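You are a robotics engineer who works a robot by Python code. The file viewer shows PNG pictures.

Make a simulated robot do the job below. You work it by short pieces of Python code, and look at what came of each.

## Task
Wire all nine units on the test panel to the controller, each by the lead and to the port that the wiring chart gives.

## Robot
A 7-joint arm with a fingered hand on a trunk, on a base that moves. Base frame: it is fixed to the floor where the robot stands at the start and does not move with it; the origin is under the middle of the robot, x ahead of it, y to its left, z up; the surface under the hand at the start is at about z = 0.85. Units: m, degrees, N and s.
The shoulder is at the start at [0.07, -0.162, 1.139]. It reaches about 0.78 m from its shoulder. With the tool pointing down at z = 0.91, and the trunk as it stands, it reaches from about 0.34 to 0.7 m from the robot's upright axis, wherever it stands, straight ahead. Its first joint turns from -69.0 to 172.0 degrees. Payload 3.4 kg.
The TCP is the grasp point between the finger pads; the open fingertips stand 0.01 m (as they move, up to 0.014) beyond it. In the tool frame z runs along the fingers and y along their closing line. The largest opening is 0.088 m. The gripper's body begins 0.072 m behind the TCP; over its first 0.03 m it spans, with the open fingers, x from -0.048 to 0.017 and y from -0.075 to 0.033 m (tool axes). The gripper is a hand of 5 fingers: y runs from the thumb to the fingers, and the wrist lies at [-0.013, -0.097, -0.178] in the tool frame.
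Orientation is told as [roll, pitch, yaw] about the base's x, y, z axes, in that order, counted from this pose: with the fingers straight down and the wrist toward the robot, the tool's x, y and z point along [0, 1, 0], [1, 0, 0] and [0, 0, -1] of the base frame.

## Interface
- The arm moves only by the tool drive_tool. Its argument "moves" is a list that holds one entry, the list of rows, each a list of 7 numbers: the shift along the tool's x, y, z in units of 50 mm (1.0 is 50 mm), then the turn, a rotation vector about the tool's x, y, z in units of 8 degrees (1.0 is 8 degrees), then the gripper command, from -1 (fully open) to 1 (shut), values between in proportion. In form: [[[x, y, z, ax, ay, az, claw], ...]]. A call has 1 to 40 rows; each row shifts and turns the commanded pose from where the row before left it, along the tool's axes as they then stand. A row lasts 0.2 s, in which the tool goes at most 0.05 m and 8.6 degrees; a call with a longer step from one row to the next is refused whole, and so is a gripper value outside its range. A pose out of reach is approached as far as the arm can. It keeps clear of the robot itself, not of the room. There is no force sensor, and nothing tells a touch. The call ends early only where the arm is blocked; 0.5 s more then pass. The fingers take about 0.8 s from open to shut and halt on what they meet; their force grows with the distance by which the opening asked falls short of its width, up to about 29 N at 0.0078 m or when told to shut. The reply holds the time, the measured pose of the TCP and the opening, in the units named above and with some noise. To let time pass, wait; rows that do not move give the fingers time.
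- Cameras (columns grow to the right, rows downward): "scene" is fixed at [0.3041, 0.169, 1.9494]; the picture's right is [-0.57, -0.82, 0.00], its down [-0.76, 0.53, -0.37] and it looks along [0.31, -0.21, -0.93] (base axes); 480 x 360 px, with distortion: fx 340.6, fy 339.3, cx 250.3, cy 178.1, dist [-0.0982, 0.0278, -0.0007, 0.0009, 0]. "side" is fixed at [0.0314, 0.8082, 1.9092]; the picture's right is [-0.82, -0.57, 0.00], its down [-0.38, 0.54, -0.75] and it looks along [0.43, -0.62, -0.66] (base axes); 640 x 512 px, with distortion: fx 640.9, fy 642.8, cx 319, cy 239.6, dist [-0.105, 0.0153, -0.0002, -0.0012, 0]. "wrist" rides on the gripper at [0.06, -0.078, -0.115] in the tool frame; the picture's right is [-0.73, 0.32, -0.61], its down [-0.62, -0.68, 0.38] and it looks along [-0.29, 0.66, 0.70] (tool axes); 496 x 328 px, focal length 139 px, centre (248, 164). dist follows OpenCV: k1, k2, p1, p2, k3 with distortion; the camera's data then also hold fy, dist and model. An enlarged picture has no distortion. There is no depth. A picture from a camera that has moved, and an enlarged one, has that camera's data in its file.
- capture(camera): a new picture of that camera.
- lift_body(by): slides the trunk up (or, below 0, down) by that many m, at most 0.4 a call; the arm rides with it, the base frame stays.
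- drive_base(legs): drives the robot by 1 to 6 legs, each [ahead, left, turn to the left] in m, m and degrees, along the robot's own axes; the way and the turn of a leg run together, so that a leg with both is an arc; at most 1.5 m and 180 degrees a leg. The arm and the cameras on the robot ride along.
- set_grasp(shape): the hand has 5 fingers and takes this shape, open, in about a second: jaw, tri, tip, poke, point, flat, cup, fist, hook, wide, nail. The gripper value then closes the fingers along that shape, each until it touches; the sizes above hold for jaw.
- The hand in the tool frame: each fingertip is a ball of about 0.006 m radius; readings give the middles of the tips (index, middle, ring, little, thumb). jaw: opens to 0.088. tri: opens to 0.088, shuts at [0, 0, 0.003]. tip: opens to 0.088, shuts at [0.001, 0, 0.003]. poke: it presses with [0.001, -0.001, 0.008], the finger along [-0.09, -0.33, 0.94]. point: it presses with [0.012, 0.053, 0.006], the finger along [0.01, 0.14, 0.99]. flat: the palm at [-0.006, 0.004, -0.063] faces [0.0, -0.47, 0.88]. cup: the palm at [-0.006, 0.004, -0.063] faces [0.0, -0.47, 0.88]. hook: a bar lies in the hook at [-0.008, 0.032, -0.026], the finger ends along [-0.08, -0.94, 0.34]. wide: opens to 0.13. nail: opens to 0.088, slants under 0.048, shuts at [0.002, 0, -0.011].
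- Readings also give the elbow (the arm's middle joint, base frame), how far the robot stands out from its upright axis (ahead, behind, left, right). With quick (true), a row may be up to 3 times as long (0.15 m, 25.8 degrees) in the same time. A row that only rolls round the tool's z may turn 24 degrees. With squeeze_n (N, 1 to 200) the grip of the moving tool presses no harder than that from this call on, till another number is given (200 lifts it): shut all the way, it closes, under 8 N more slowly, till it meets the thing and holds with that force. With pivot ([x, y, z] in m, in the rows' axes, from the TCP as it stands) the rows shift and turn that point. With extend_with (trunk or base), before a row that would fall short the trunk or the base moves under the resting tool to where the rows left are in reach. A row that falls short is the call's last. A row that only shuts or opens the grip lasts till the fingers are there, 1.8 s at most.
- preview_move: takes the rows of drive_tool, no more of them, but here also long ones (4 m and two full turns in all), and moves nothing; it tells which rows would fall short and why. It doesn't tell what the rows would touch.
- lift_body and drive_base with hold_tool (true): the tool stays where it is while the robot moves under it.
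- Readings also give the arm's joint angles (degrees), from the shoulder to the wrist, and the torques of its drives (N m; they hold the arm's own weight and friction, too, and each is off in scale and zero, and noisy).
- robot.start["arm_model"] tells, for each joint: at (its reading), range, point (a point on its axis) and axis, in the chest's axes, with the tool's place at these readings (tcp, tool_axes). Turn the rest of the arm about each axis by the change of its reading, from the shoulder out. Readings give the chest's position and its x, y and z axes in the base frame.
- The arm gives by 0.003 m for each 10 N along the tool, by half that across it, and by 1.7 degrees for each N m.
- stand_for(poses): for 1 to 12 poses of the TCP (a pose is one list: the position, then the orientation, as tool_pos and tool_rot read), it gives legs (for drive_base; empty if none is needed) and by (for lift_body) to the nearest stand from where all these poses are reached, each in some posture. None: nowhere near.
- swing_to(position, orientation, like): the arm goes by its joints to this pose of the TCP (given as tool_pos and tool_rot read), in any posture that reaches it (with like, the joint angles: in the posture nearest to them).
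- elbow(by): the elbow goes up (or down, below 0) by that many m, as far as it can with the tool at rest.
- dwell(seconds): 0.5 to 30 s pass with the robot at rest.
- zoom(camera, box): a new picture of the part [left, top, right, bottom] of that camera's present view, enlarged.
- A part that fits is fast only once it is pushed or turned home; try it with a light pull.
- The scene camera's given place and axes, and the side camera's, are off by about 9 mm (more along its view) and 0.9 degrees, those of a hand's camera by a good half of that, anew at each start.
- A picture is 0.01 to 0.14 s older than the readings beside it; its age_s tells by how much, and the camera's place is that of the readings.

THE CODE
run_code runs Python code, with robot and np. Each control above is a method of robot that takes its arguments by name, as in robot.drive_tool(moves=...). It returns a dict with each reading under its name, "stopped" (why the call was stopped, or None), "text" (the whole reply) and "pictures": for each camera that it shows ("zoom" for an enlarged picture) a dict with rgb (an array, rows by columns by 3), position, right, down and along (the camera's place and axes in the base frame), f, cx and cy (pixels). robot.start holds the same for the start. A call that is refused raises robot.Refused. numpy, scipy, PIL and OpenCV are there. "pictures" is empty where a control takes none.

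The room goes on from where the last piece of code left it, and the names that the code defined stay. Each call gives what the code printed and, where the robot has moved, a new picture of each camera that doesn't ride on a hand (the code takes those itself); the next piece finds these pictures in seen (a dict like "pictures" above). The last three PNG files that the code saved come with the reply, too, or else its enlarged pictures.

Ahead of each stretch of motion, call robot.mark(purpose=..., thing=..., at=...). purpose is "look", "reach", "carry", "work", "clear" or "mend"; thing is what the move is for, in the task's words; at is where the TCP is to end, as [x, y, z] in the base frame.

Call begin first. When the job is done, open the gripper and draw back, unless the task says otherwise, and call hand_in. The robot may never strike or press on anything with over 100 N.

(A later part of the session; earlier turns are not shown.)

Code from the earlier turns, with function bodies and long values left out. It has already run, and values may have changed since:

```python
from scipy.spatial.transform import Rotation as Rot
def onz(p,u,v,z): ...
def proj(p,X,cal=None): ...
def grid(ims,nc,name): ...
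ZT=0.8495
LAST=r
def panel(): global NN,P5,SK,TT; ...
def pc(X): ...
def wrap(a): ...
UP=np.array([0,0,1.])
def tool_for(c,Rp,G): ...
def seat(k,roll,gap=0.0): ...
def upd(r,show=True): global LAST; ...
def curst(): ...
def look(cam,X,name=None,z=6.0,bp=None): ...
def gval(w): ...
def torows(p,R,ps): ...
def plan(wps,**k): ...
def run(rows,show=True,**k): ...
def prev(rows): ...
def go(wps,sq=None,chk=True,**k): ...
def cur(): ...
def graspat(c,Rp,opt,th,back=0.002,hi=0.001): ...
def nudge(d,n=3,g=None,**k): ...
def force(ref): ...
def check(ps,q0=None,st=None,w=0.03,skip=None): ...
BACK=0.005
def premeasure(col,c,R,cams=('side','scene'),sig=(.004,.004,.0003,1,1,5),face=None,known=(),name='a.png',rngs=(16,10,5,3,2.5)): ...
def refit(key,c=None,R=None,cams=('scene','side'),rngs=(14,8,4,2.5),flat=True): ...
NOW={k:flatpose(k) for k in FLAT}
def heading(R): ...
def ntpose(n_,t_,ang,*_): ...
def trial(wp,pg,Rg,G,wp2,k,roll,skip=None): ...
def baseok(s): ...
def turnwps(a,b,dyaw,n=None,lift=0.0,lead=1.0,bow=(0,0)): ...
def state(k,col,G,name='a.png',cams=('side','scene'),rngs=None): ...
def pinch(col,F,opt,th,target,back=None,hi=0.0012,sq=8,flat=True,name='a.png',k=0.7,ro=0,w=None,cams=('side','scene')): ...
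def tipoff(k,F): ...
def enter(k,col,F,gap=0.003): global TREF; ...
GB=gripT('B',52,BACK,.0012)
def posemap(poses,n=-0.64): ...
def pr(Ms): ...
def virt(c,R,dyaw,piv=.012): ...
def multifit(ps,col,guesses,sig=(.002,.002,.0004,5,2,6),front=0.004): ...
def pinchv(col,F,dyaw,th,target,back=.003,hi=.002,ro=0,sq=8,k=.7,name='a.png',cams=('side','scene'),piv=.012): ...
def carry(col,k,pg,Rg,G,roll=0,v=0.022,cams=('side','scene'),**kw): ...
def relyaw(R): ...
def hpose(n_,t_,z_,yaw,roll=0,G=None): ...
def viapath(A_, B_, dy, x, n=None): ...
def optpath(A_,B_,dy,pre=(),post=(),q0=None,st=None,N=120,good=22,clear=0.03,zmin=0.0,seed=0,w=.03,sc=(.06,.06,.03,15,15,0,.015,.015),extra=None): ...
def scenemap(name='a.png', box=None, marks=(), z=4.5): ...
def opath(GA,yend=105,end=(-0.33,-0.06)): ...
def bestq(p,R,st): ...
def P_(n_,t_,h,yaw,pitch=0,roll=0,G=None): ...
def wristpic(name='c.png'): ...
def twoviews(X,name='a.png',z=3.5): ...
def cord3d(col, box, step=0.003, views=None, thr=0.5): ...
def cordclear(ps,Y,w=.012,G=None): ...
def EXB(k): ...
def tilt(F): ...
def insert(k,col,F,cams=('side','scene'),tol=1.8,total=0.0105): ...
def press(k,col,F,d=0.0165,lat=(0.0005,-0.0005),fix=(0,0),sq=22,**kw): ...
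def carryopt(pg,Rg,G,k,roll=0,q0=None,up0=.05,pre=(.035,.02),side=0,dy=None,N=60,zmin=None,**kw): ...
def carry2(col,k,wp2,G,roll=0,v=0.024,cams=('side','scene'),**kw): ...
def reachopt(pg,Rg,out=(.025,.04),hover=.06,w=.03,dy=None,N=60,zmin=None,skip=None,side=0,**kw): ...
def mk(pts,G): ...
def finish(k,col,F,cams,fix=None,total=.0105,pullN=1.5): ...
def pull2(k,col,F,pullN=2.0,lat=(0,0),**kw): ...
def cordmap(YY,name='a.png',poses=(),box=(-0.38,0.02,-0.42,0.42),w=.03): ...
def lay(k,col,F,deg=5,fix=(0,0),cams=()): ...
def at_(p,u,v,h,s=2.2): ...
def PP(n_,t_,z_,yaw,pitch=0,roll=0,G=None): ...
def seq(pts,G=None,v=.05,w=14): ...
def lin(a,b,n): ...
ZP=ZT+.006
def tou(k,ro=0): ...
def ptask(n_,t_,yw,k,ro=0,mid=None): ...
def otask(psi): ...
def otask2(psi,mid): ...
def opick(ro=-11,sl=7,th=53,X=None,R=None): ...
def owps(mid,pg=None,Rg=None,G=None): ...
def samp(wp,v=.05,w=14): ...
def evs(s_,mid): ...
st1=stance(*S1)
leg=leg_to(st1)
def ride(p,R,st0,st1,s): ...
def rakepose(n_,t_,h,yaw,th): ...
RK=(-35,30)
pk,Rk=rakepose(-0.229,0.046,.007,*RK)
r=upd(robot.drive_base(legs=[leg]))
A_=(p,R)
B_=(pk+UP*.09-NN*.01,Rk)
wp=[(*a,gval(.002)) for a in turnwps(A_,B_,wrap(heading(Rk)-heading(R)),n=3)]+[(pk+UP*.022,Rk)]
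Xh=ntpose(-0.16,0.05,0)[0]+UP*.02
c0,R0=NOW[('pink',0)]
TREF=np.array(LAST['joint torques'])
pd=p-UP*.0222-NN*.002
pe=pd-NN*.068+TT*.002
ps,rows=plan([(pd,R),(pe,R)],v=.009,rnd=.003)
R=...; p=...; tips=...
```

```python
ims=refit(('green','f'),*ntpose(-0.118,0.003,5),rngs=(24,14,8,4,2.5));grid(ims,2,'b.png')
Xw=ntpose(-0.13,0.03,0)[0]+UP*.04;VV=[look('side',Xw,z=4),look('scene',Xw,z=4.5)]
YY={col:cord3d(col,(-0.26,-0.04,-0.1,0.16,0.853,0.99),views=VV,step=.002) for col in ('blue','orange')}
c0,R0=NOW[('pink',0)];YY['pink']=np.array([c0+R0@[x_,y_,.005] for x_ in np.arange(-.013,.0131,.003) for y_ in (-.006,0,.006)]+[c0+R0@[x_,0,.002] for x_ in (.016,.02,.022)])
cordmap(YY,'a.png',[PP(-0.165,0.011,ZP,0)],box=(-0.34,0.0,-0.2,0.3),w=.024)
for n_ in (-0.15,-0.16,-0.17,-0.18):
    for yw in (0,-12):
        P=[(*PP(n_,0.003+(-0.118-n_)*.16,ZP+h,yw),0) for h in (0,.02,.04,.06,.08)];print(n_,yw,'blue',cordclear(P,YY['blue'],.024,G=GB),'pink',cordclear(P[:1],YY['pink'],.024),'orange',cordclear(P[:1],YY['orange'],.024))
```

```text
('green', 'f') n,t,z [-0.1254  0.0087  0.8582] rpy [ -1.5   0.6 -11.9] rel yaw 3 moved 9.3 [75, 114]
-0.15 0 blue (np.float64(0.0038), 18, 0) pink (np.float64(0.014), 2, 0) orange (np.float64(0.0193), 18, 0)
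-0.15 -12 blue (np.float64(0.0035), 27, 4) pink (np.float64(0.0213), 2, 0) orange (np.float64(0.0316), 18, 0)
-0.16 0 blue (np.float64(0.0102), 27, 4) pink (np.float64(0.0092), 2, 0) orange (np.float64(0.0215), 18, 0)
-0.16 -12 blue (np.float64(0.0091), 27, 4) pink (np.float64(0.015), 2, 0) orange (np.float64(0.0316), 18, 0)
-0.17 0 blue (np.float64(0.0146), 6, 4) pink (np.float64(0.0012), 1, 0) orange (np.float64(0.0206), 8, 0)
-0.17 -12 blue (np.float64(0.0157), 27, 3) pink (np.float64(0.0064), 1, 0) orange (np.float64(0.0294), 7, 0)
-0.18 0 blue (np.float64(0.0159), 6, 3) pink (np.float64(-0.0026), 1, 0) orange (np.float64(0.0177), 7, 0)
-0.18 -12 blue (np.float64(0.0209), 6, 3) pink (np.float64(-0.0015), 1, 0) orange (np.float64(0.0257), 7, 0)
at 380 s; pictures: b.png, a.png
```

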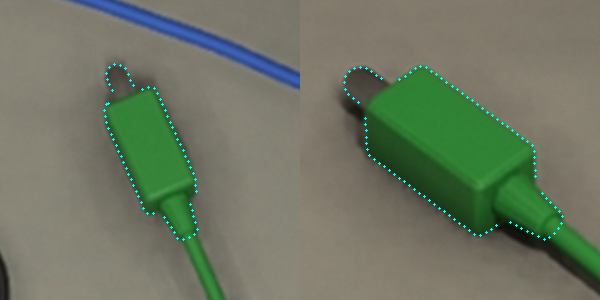

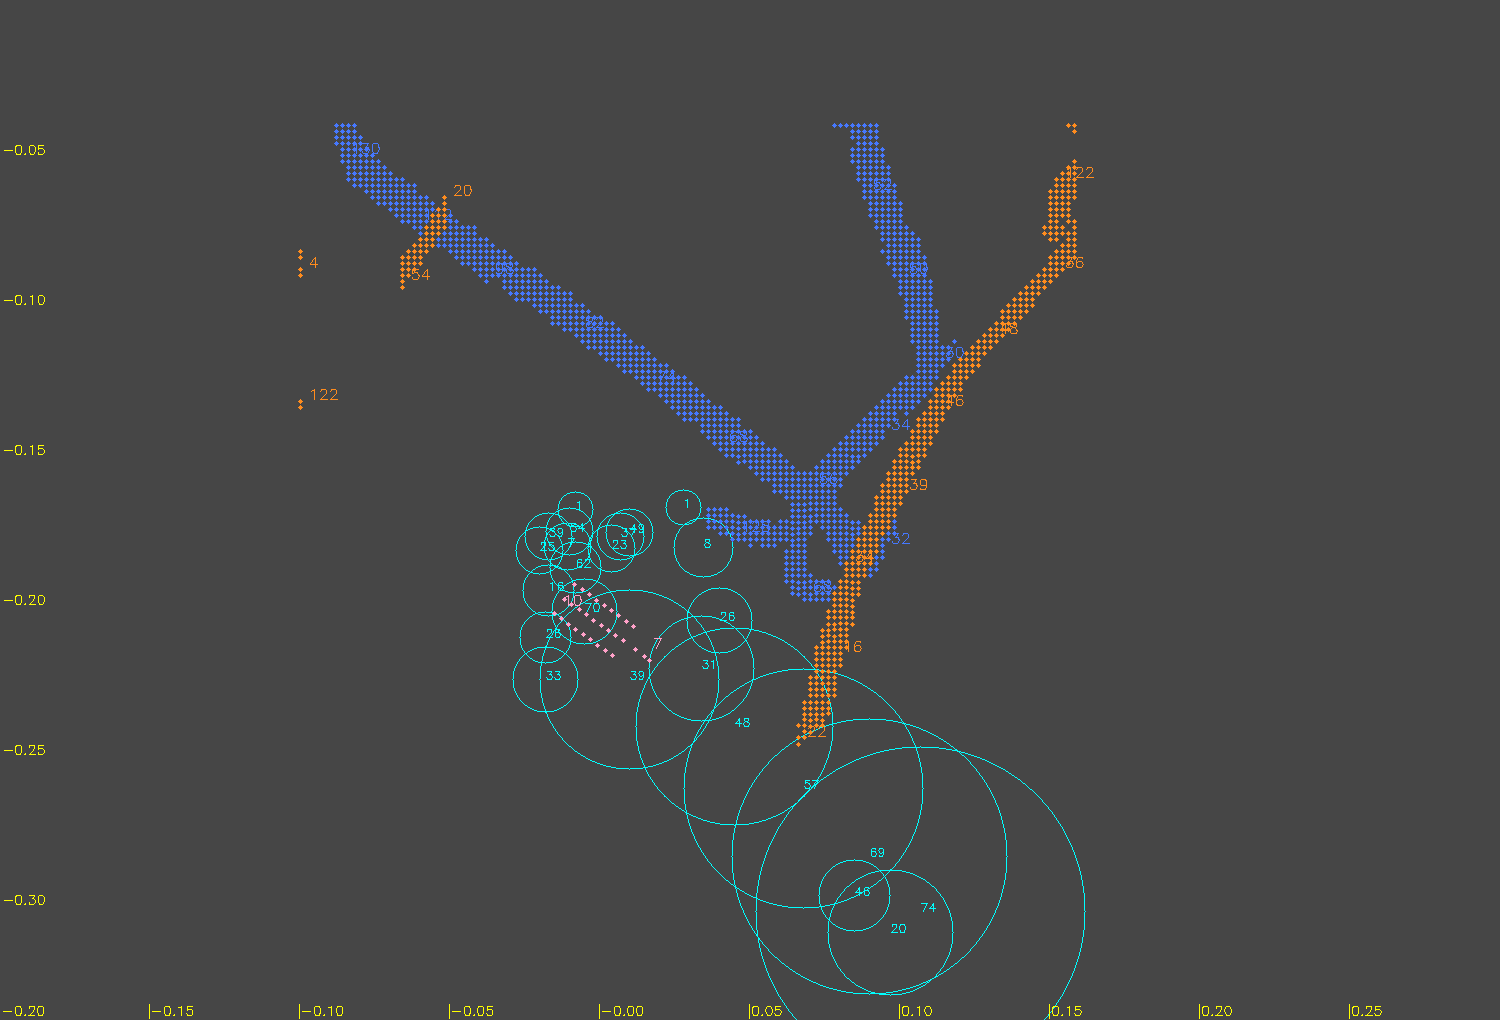

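```python
p,R=cur();nudge(-NN*.019+UP*.0003,3)
ims=refit(('green','f'),*ntpose(-0.162,0.012,4),rngs=(24,14,8,4,2.5));grid(ims,2,'b.png')
c,Rp=NOW[('green','f')];pg,Rg,G=graspat(c,Rp,'B',53,BACK,.0012)
p,R=cur();A_=(p+NN*.008+UP*.035,R);B_=(pg+UP*.045-NN*.03,Rg)
wp=[(*A_,gval(.004))]+[(*a,gval(.026)) for a in turnwps(A_,B_,wrap(heading(Rg)-heading(R)),n=3,lift=.01)]+[(pg+UP*.02-NN*.004,Rg)]
ps,rows=plan(wp,v=.022);qs=check(ps+[(pg,Rg,0)]);print(prev(rows),cordclear(ps,YY['blue'],.026),cordclear([(pg,Rg,0)],YY['pink'],.026))
for ro in (0,-10):
    CW=carryopt(pg,Rg,G,'U8',ro,qs[-1],up0=.10,pre=(.04,.015),sc=(.04,.04,.015,10,10,0,.015,.015),zmin=ZT+.11,N=40)
    for wp2,x2 in CW[:1]:
        print(x2.round(3),[pc(a[0]).round(3).tolist() for a in wp2]);trial(wp,pg,Rg,G,wp2,'U8',ro)
```

```text
t 381.0 stop None pos [0.4312, -0.0219, 0.8616] rot [-30.1, 0.1, 40.0] w 0.0011 q [-54.0, 9.7, 23.5, 121.2, -14.9, -39.3, 15.2] base [0.0154, 0.0888, 56.1] chest z 1.3256
('green', 'f') n,t,z [-0.1581  0.0119  0.8584] rpy [ -1.5   0.6 -10.3] rel yaw 5 moved 3.9 [80, 118]
rows 13 clear 0.0006 sphere 0 row 12 margin 11 [ -30.   12.   50.   88.   85.  -30. -129.]
every row is in reach (np.float64(0.0136), 18, 11) (np.float64(0.0064), 2, 0)
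best [10.212 16.8    0.084  0.264] [0. 0. 0. 0. 0. 0. 0. 0.]
[0. 0. 0. 0. 0. 0. 0. 0.] [[-0.165, 0.011, 0.962], [-0.15, 0.052, 0.969], [-0.136, 0.093, 0.977], [-0.122, 0.134, 0.984], [-0.107, 0.175, 0.991], [-0.093, 0.215, 0.999], [-0.078, 0.256, 1.006], [-0.054, 0.256, 0.993], [-0.038, 0.256, 0.991]]
rows 11 clear 0.0145 sphere 0 row 0 margin 11 [-51.  35.  25.  93.  70.   3. -85.]
every row is in reach
rows 19 clear 0.0109 sphere 5 row 18 margin 15 [ -41.   47.   82.   32.  111.  -64. -155.]
17 every row is in reach
best [14.855 21.427  0.084  0.263] [0. 0. 0. 0. 0. 0. 0. 0.]
[0. 0. 0. 0. 0. 0. 0. 0.] [[-0.165, 0.011, 0.962], [-0.15, 0.052, 0.969], [-0.136, 0.093, 0.977], [-0.122, 0.133, 0.984], [-0.107, 0.174, 0.991], [-0.093, 0.215, 0.998], [-0.078, 0.256, 1.006], [-0.054, 0.256, 0.993], [-0.038, 0.256, 0.991]]
rows 11 clear 0.0145 sphere 0 row 0 margin 11 [-51.  35.  25.  93.  70.   3. -85.]
every row is in reach
rows 19 clear 0.0109 sphere 5 row 18 margin 15 [ -44.   42.   79.   47.  102.  -56. -147.]
17 every row is in reach
at 381 s; pictures: scene, side, b.png
```

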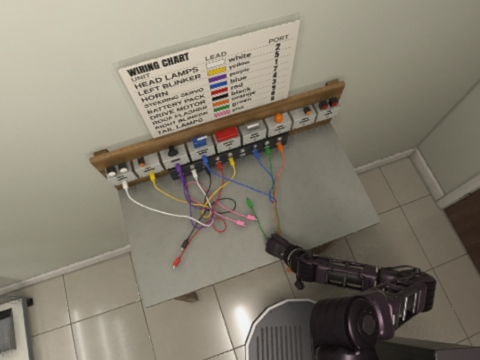

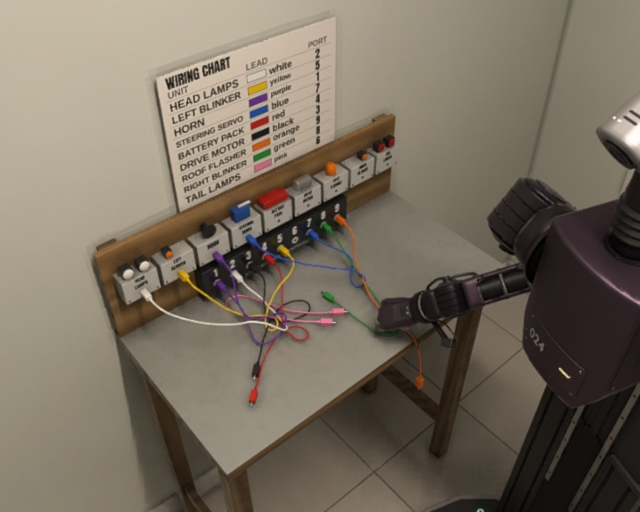

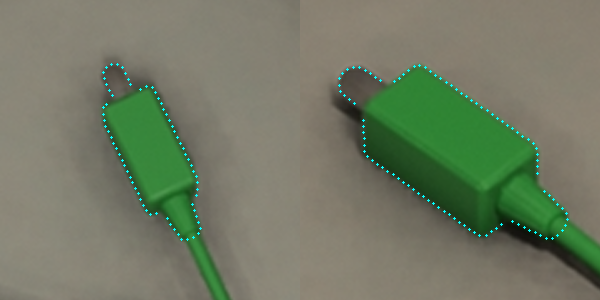

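```python
print([(ro,bestq(*tool_for(*seat('U8',ro,-.013),G),curst())) for ro in (0,-10,-15)])
robot.mark(purpose='reach',thing='free plug of the green lead',at=[float(a) for a in pg])
if go(wp,v=.022):
    F=premeasure('green',c,Rp,cams=('side','scene'))
    wristpic('b.png')
```

```text
[(0, (-99, None)), (-10, (23, [-43, 46, 78, 39, -75, 57, 30])), (-15, (25, [-41, 44, 80, 46, 94, -56, -146]))]
t 383.9 stop None pos [0.5821, -0.0247, 0.8831] rot [-53.0, -0.5, 79.4] w 0.0244 q [-50.5, 31.4, 28.0, 94.5, -20.6, 0.8, 3.2] base [0.0154, 0.0888, 56.1] chest z 1.325
err n,t,z mm [-1.95 -0.86  1.19] rot [ 0.36 -0.03 -0.35]
cam shift [-0.77 -0.39 -2.56] sd [0.42 0.6  1.16] face [(0, None)]
plug [('wrist', 55, 0.12), ('side', 1, 0.04), ('scene', 5, 0.07)] sd [0.37 0.53 0.29 0.8  0.43 0.8 ]
plug moved mm [7.  4.3 0.2] turned [0.4 1.2 9.8]
at 384 s; pictures: scene, side, a.png, b.png
```

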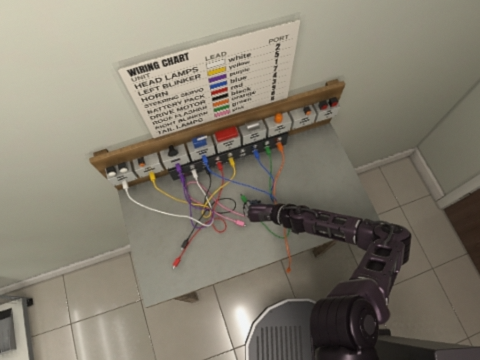

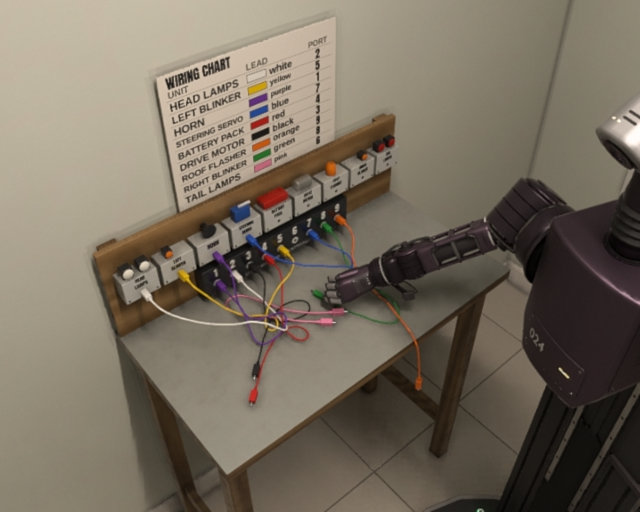

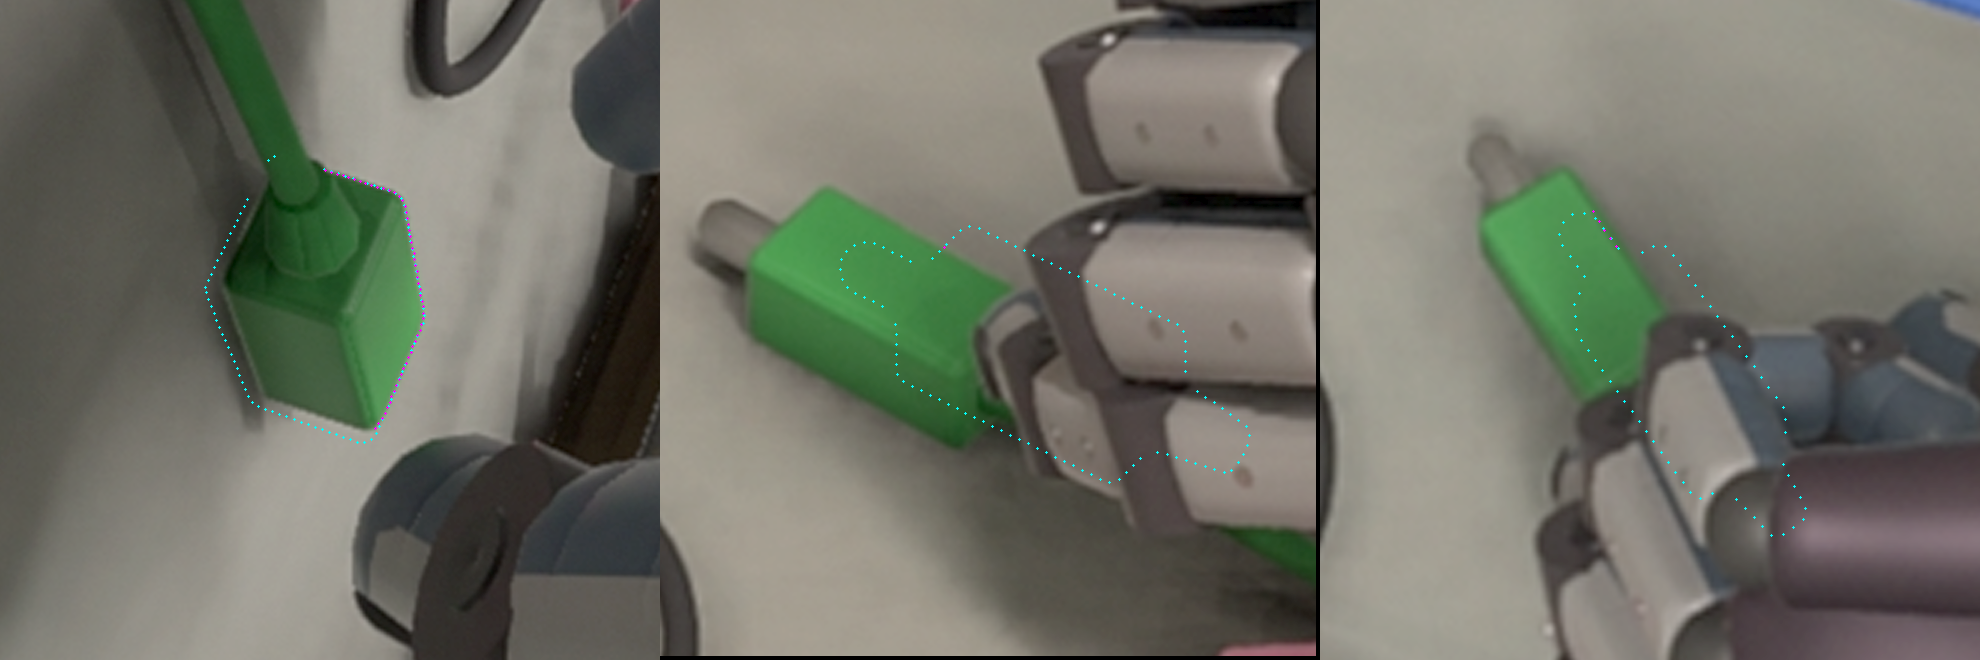

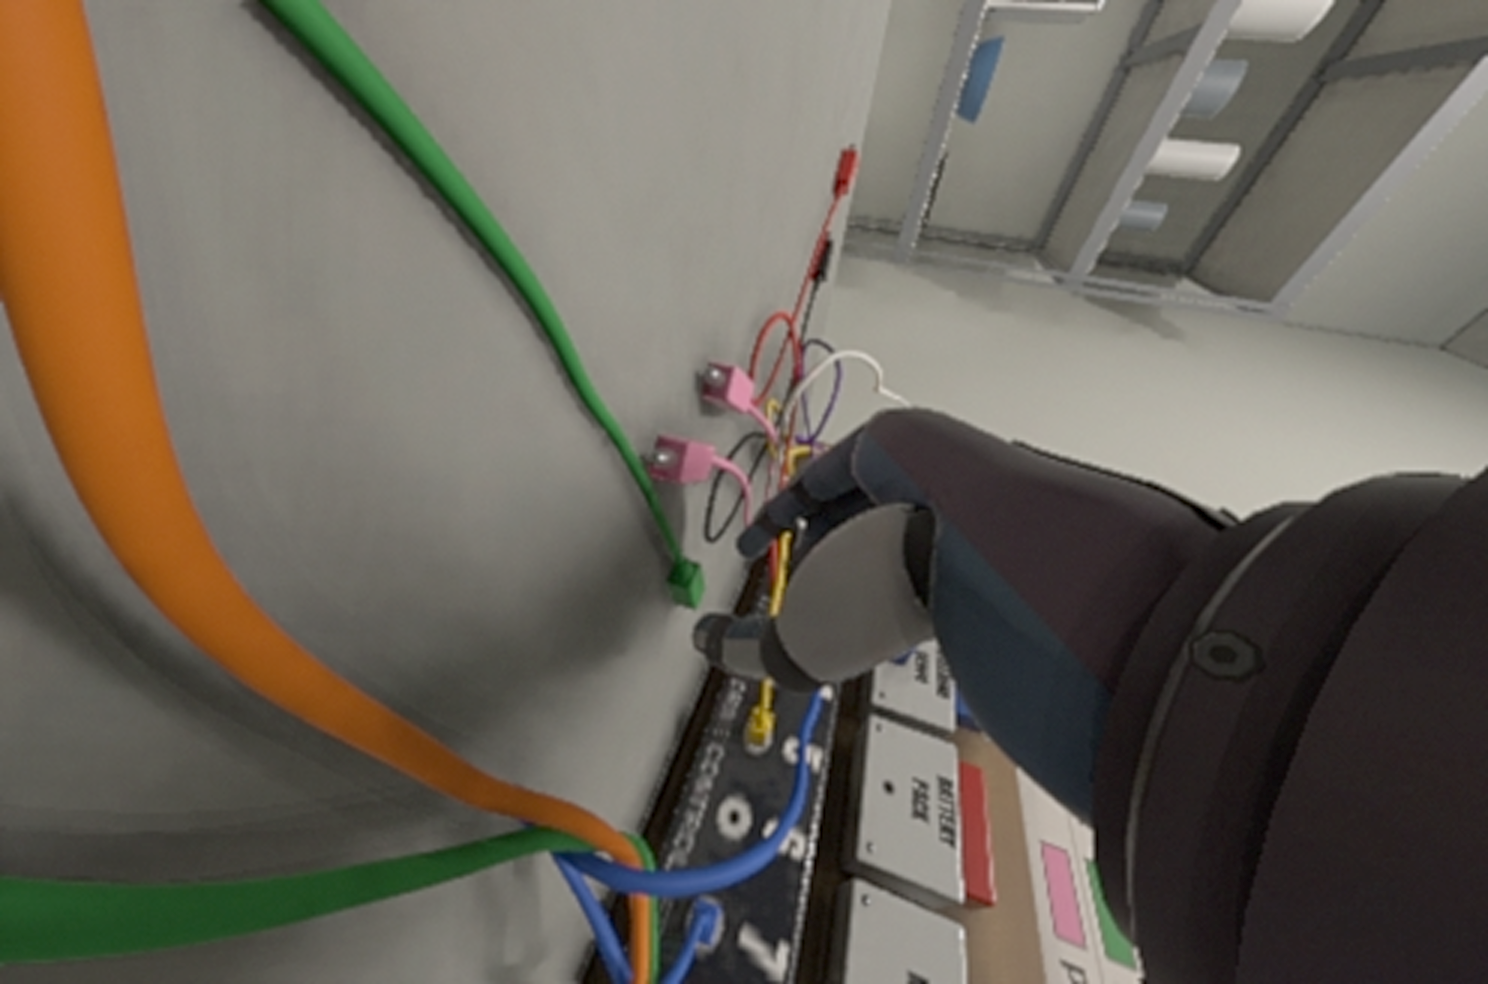

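```python
ps_=look('scene',c);u=proj(ps_,F['c']+F['R'][:,0]*.006);X=onz(ps_,u[0]+(1560-1320-330)/5*1.0+3,u[1]+(300-330)/5,ZT+.007);print(pc(X))
ims=refit(('green','f'),*ntpose(*pc(X)[:2],14),rngs=(20,14,8,4,2.5));grid(ims,2,'b.png')
c,Rp=NOW[('green','f')];F=premeasure('green',c,Rp,cams=('side','scene'),sig=(.002,.002,.0003,1,1,4),rngs=(10,6,4,2.5))
Xw=ntpose(-0.13,0.03,0)[0]+UP*.04;VV=[look('side',Xw,z=4),look('scene',Xw,z=4.5)]
YY['blue']=cord3d('blue',(-0.16,-0.04,-0.1,0.05,0.89,0.99),views=VV,step=.002)
pg,Rg,G=graspat(F['c'],Rp,'B',53,BACK,.0012);print('blue',cordclear([(pg+UP*h,Rg,0) for h in (0,.02,.04,.06)],YY['blue'],.026,G=G),'pink',cordclear([(pg,Rg,0)],YY['pink'],.026))
cordmap(YY,'c.png',[(pg,Rg)],box=(-0.34,0.0,-0.2,0.3),w=.026)
```

```text
[-0.1398 -0.0015  0.8598]
('green', 'f') n,t,z [-0.1387 -0.0004  0.8583] rpy [-1.3  0.1 -2.5] rel yaw 13 moved 1.7 [58, 94]
cam shift [-0.25 -1.42  0.29] sd [0.33 0.32 0.91] face [(22, 1.27)]
plug [('wrist', 68, 0.17), ('side', 94, 0.1), ('scene', 55, 0.3)] sd [0.11 0.11 0.15 0.66 0.35 0.3 ]
plug moved mm [-0.  0. -0.] turned [-0.8  0.1  0.2]
blue (np.float64(0.0038), 6, 3) pink (np.float64(0.0164), 3, 0)
at 384 s; pictures: b.png, a.png, c.png
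```

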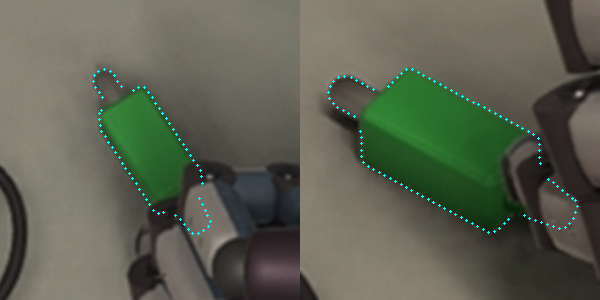

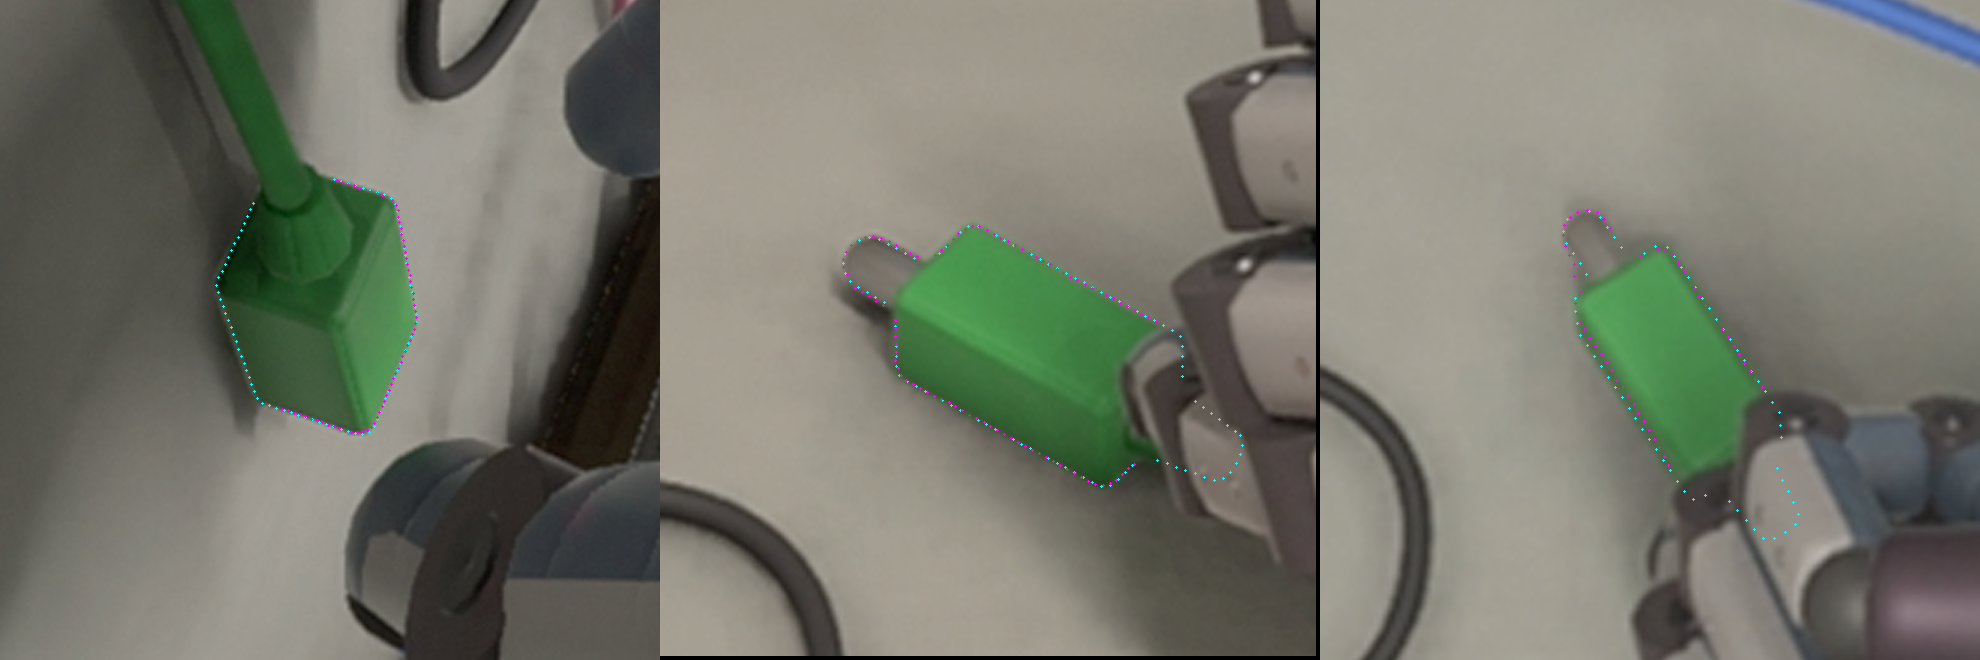

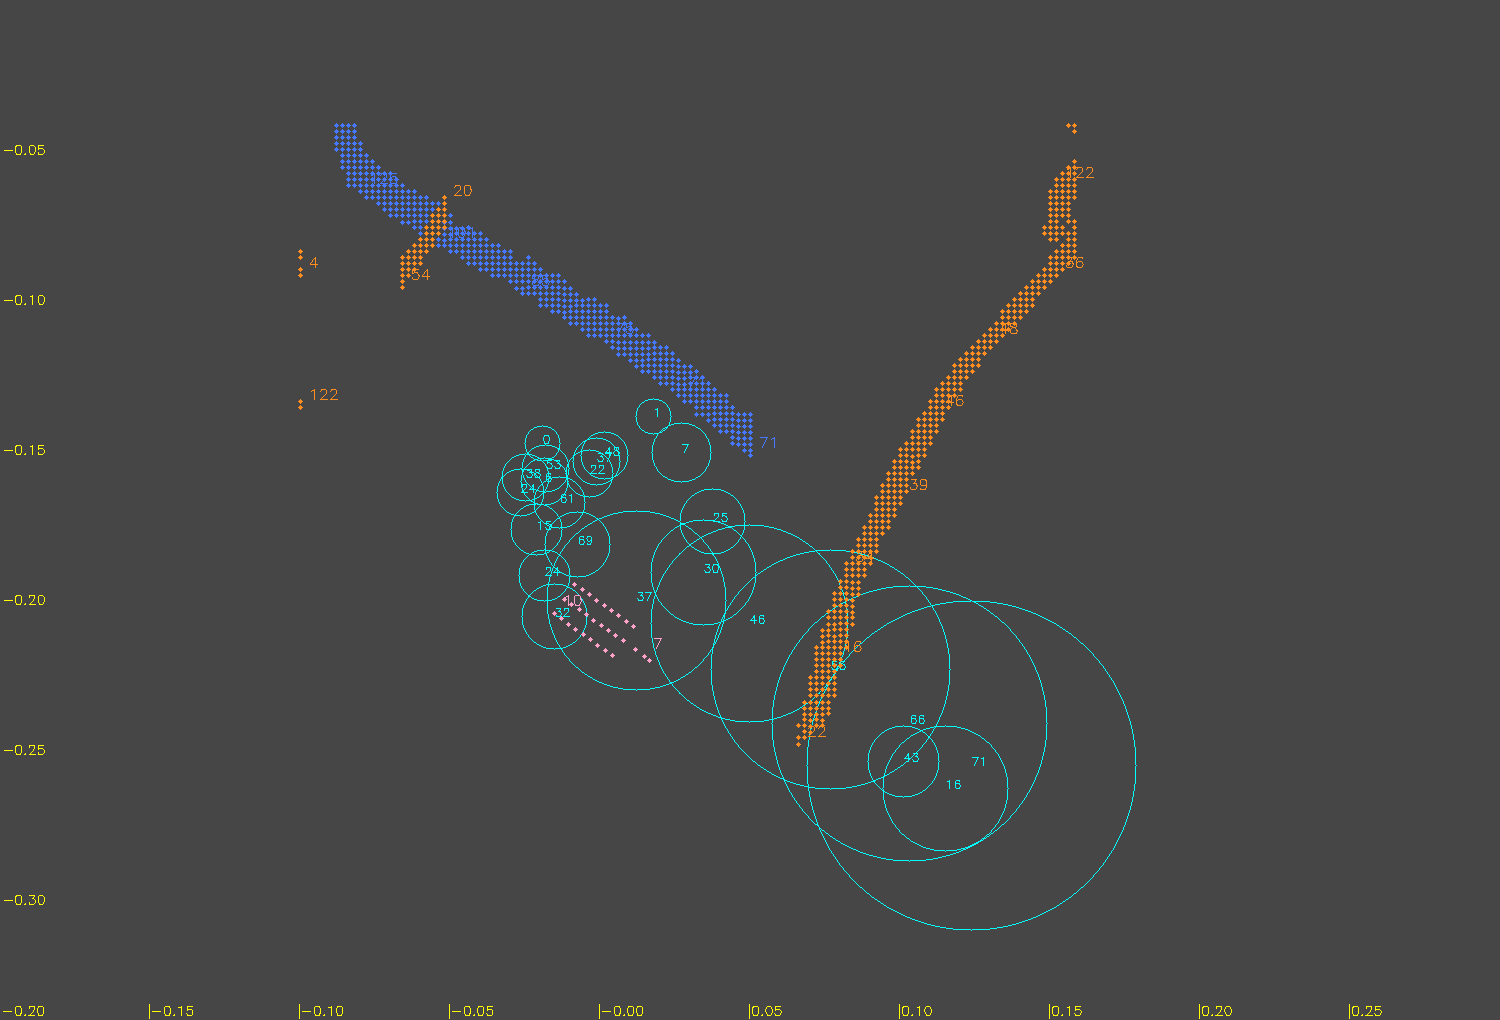

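```python
pg,Rg,G,ok=pinch('green',F,'B',53,wp[-1],cams=('side','scene'));print(ok)
print('vs usual',((G[0]-GB[0])@GB[1]*1e3).round(1),Rot.from_matrix(GB[1].T@G[1]).as_euler('xyz',degrees=True).round(1))
RO=-12
for dn in (0,.02):
    wa=[(pg+UP*.03-NN*.012,Rg)]+[PP(*a,G=G) for a in [(-0.168,0.012,0.95,8,0,-2),(-0.165+dn*.5,0.06,0.98,3,0,-5),(-0.14+dn,0.14,0.995,0,0,-9),(-0.10+dn*.5,0.22,1.0,0,0,RO),(-0.07,0.254,0.996,0,0,RO),(-0.048,0.2575,0.989,0,0,RO)]]+[tool_for(*seat('U8',RO,.019),G)]
    ps,rows=plan(wa,v=.024);check(ps+[(*tool_for(*seat('U8',RO,g_),G),0) for g_ in (0,-.012)],w=.012);print(cordclear(ps,YY['blue'],.012,G=G),prev(rows+torows(*ps[-1][:2],[(*tool_for(*seat('U8',RO,-.012),G),1)])))
```

```text
t 387.3 stop None pos [0.6094, -0.0217, 0.8601] rot [-53.0, 0.0, 87.7] w 0.0058 q [-44.2, 37.0, 24.7, 79.7, -21.4, 14.7, 2.0] base [0.0154, 0.0888, 56.1] chest z 1.325
tips [0.0011, 0.0095, 0.0038] [0.0001, -0.012, 0.003]
in hand vs plan mm [-0.8 -0.4  0.8] turned [-3.1 -0.4 -0.2] [46, 41, 22]
True
vs usual [-0.8 -0.4  0.7] [-3.1  0.6 -0.2]
rows 21 clear -0.0020 sphere 5 row 20 margin 19 [-41.  47.  81.  37. -78.  59.  29.]
(np.float64(0.0183), 27, 3) every row is in reach
rows 21 clear -0.0020 sphere 5 row 20 margin 19 [-41.  47.  81.  37. -78.  59.  29.]
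(np.float64(0.018), 27, 3) every row is in reach
at 387 s; pictures: scene, side, a.png
```

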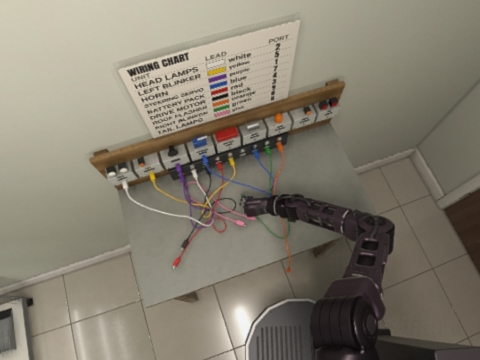

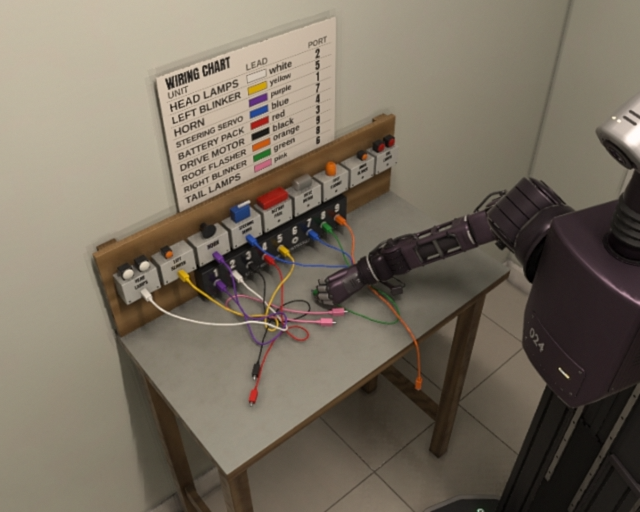

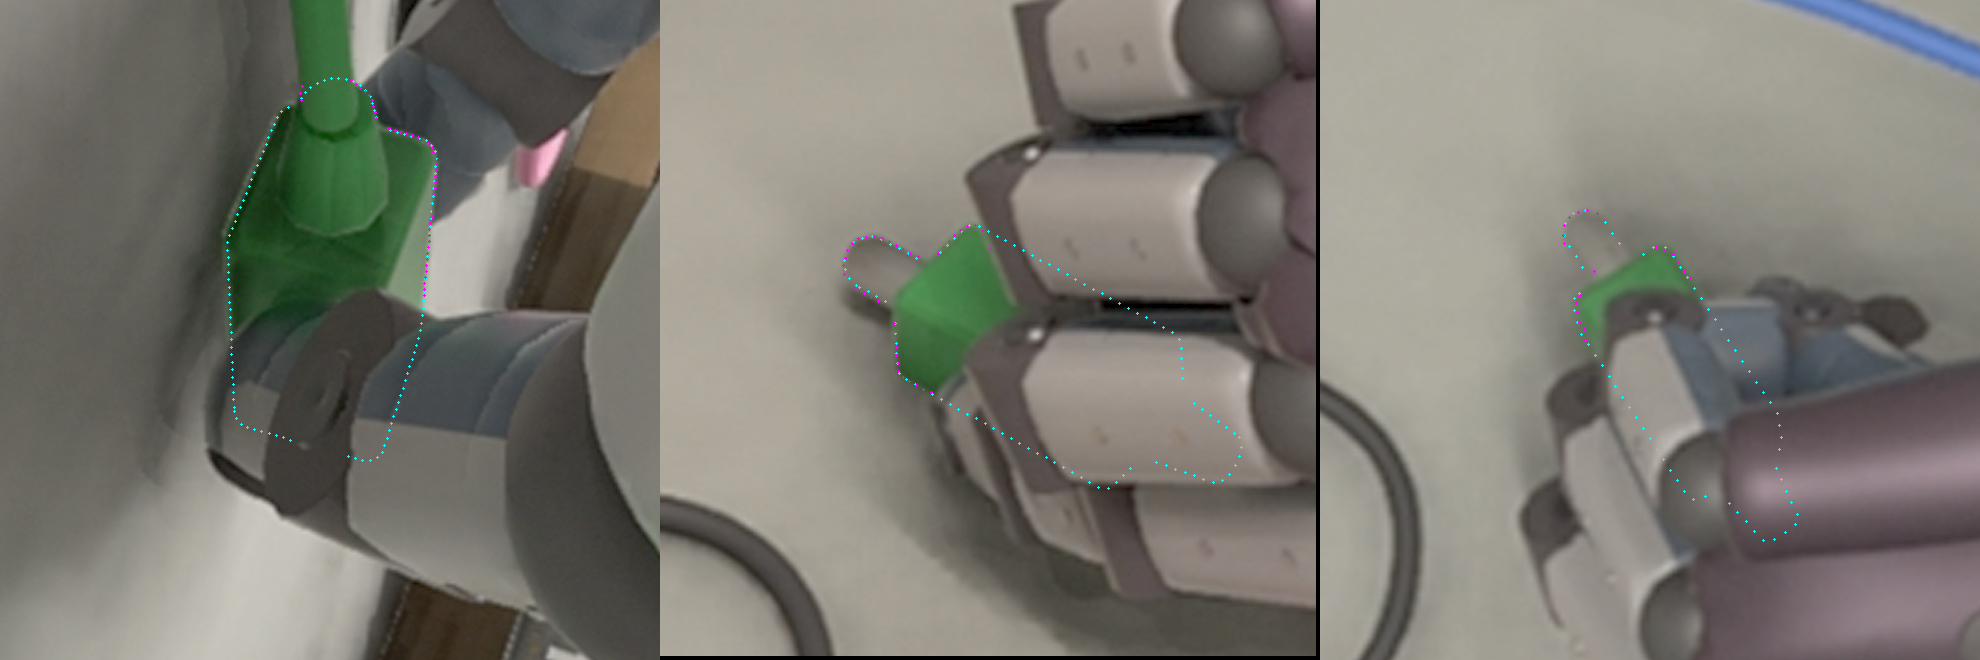

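```python
RO=-16;dn=0
wa=[(pg+UP*.03-NN*.012,Rg)]+[PP(*a,G=G) for a in [(-0.168,0.012,0.95,8,0,-2),(-0.165+dn*.5,0.06,0.98,3,0,-6),(-0.14+dn,0.14,0.995,0,0,-11),(-0.10+dn*.5,0.22,1.0,0,0,RO),(-0.07,0.254,0.996,0,0,RO),(-0.048,0.2575,0.989,0,0,RO)]]+[tool_for(*seat('U8',RO,.019),G)]
F=carry2('green','U8',wa,G,RO,v=.022)
twoviews(ntpose(-0.17,0.13,0)[0]+UP*.02,'b.png',z=2.6)
```

```text
rows 21 clear 0.0106 sphere 0 row 0 margin 20 [-43.  37.  83.  57. -88.  58.  40.]
t 393.0 stop None pos [0.6473, -0.2939, 0.9888] rot [-52.7, 12.9, 75.0] w 0.0059 q [-45.8, 36.3, 79.6, 58.6, -83.5, 54.4, 39.9] base [0.0154, 0.0888, 56.1] chest z 1.3252
err n,t,z mm [ 0.11 -1.98 -0.58] rot [-0.03 -0.16 -0.09]
cam shift [-0.15 -0.5   1.76] sd [0.21 0.21 0.07] face [(74, 0.5), (496, 0.89), (258, 0.25), (332, 0.2)]
plug [('wrist', 89, 0.29), ('side', 18, 0.14), ('scene', 11, 0.2), ('wrist', 0, None), ('wrist', 12, 0.42), ('wrist', 70, 0.27)] sd [0.21 0.1  0.1  0.6  0.31 0.51]
tip rel. socket n,t,z mm [-9.27 -0.42  1.38] roll,pitch,yaw [-11.8  -1.9  -1.6]
in hand moved mm [ 0.29  0.4  -0.66] turned [ 4.3 -1.3 -1.9] tips [0.0011, 0.0095, 0.0038] [0.0004, -0.0123, 0.0034]
at 394 s; pictures: scene, side, a.png, b.png
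```

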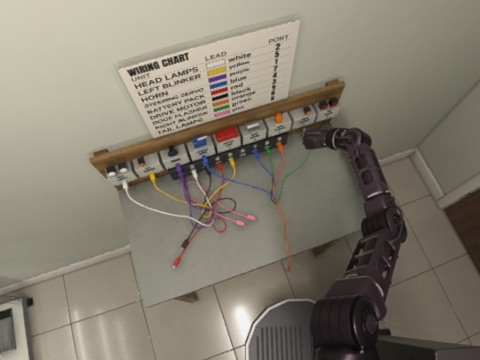

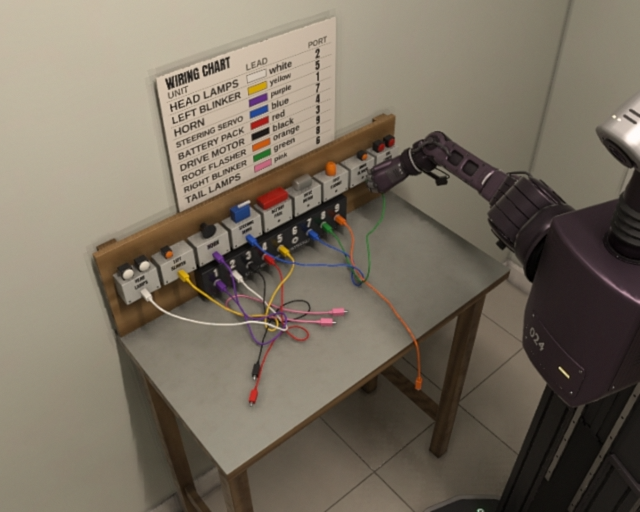

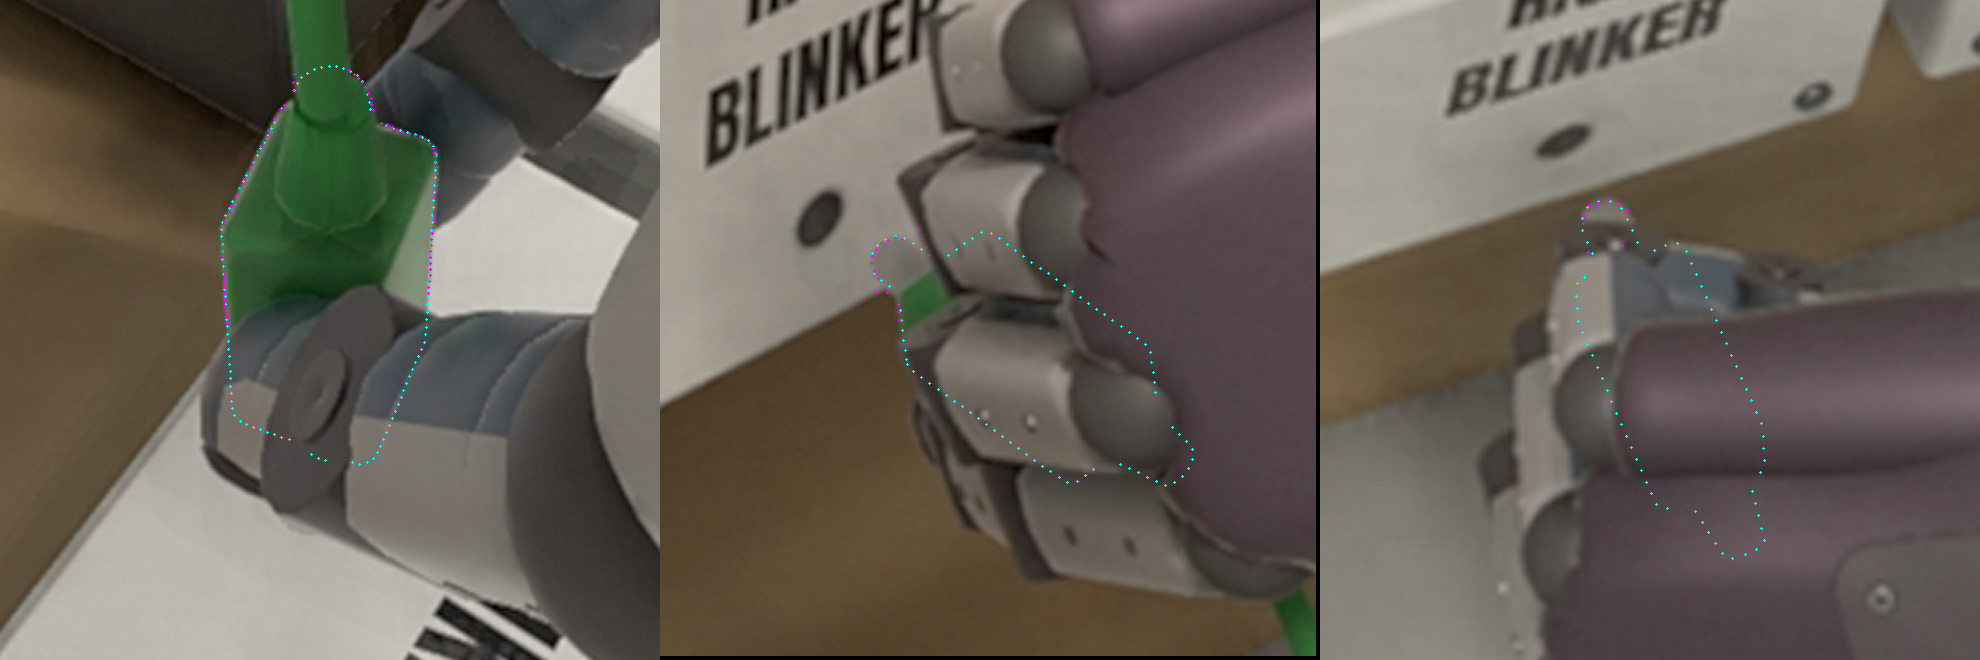

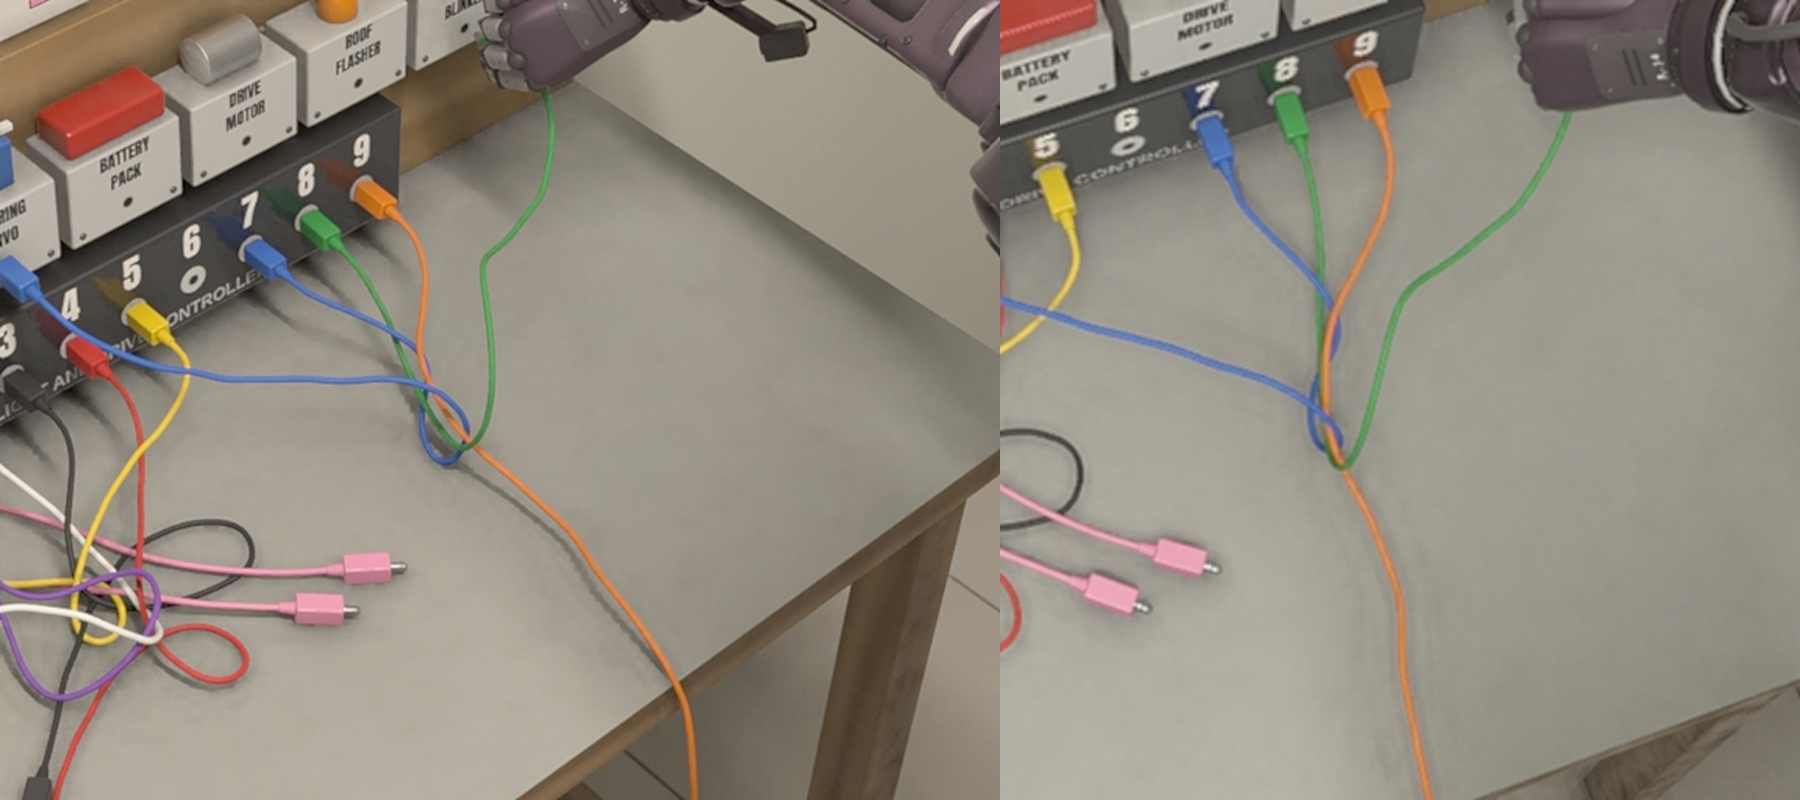

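```python
G,ro=enter('U8','green',F);F=state('U8','green',G,cams=('side',),name='b.png');print(tilt(F)*1e3)
if F['d'][0]>-8.2 and np.linalg.norm(F['d'][1:])<1.8 and np.abs(F['rpy'][1:]).max()<5:
    F,ok=finish('U8','green',F,('side',),total=.009);print(ok)
```

```text
t 395.2 stop None pos [0.6602, -0.299, 0.9884] rot [-50.8, 12.8, 77.4] w 0.0054 q [-44.8, 42.5, 79.4, 48.0, -81.4, 58.2, 35.0] base [0.0153, 0.0889, 56.1] chest z 1.3257
force [ 6.6 -0.6 -1.2] tips [0.0011, 0.0095, 0.0038] [0.0021, -0.0113, 0.0033]
front by hand n,t,z [-5.17 -0.52  0.18]
front by sight [-6.83 -0.07  0.39] rpy [-10.3  -1.4  -1.6] [81, 0, 0, 13, 71]
[-0.8041 -0.2487]
fix [0.6433 0.199 ]
t 396.3 stop None pos [0.664, -0.3009, 0.9888] rot [-50.6, 12.8, 77.5] w 0.0044 q [-44.0, 44.5, 79.4, 44.0, -80.8, 58.9, 32.9] base [0.0153, 0.0889, 56.1] chest z 1.3257
force [10.5  0.2 -2.3] tips [0.0011, 0.0101, 0.004] [0.0018, -0.0087, 0.0025]
front by hand n,t,z [-1.71  1.49 -0.15]
front by sight [-3.05  0.67  0.71] rpy [-13.5  -3.6  -1.2] [72, 0, 0, 1, 72]
pinch in plug frame [-1.3 -0.9  0.9]
fix [-0.1533  1.0105]
t 397.7 stop None pos [0.6677, -0.3033, 0.991] rot [-50.4, 12.6, 77.5] w 0.0045 q [-43.2, 46.8, 79.2, 39.8, -80.3, 59.7, 31.1] base [0.0152, 0.0889, 56.1] chest z 1.3245
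force [20.9  0.6 -3.2] tips [0.0011, 0.0101, 0.004] [0.0033, -0.0092, 0.0018]
front by hand n,t,z [0.44 0.82 2.33]
front by sight [-1.15  0.69  1.2 ] rpy [-14.1  -1.1  -0.7] [68, 0, 0, 0, 59]
pinch in plug frame [ 0.3 -1.   1.4]
True
at 398 s; pictures: scene, side, b.png, c.png, a.png
```

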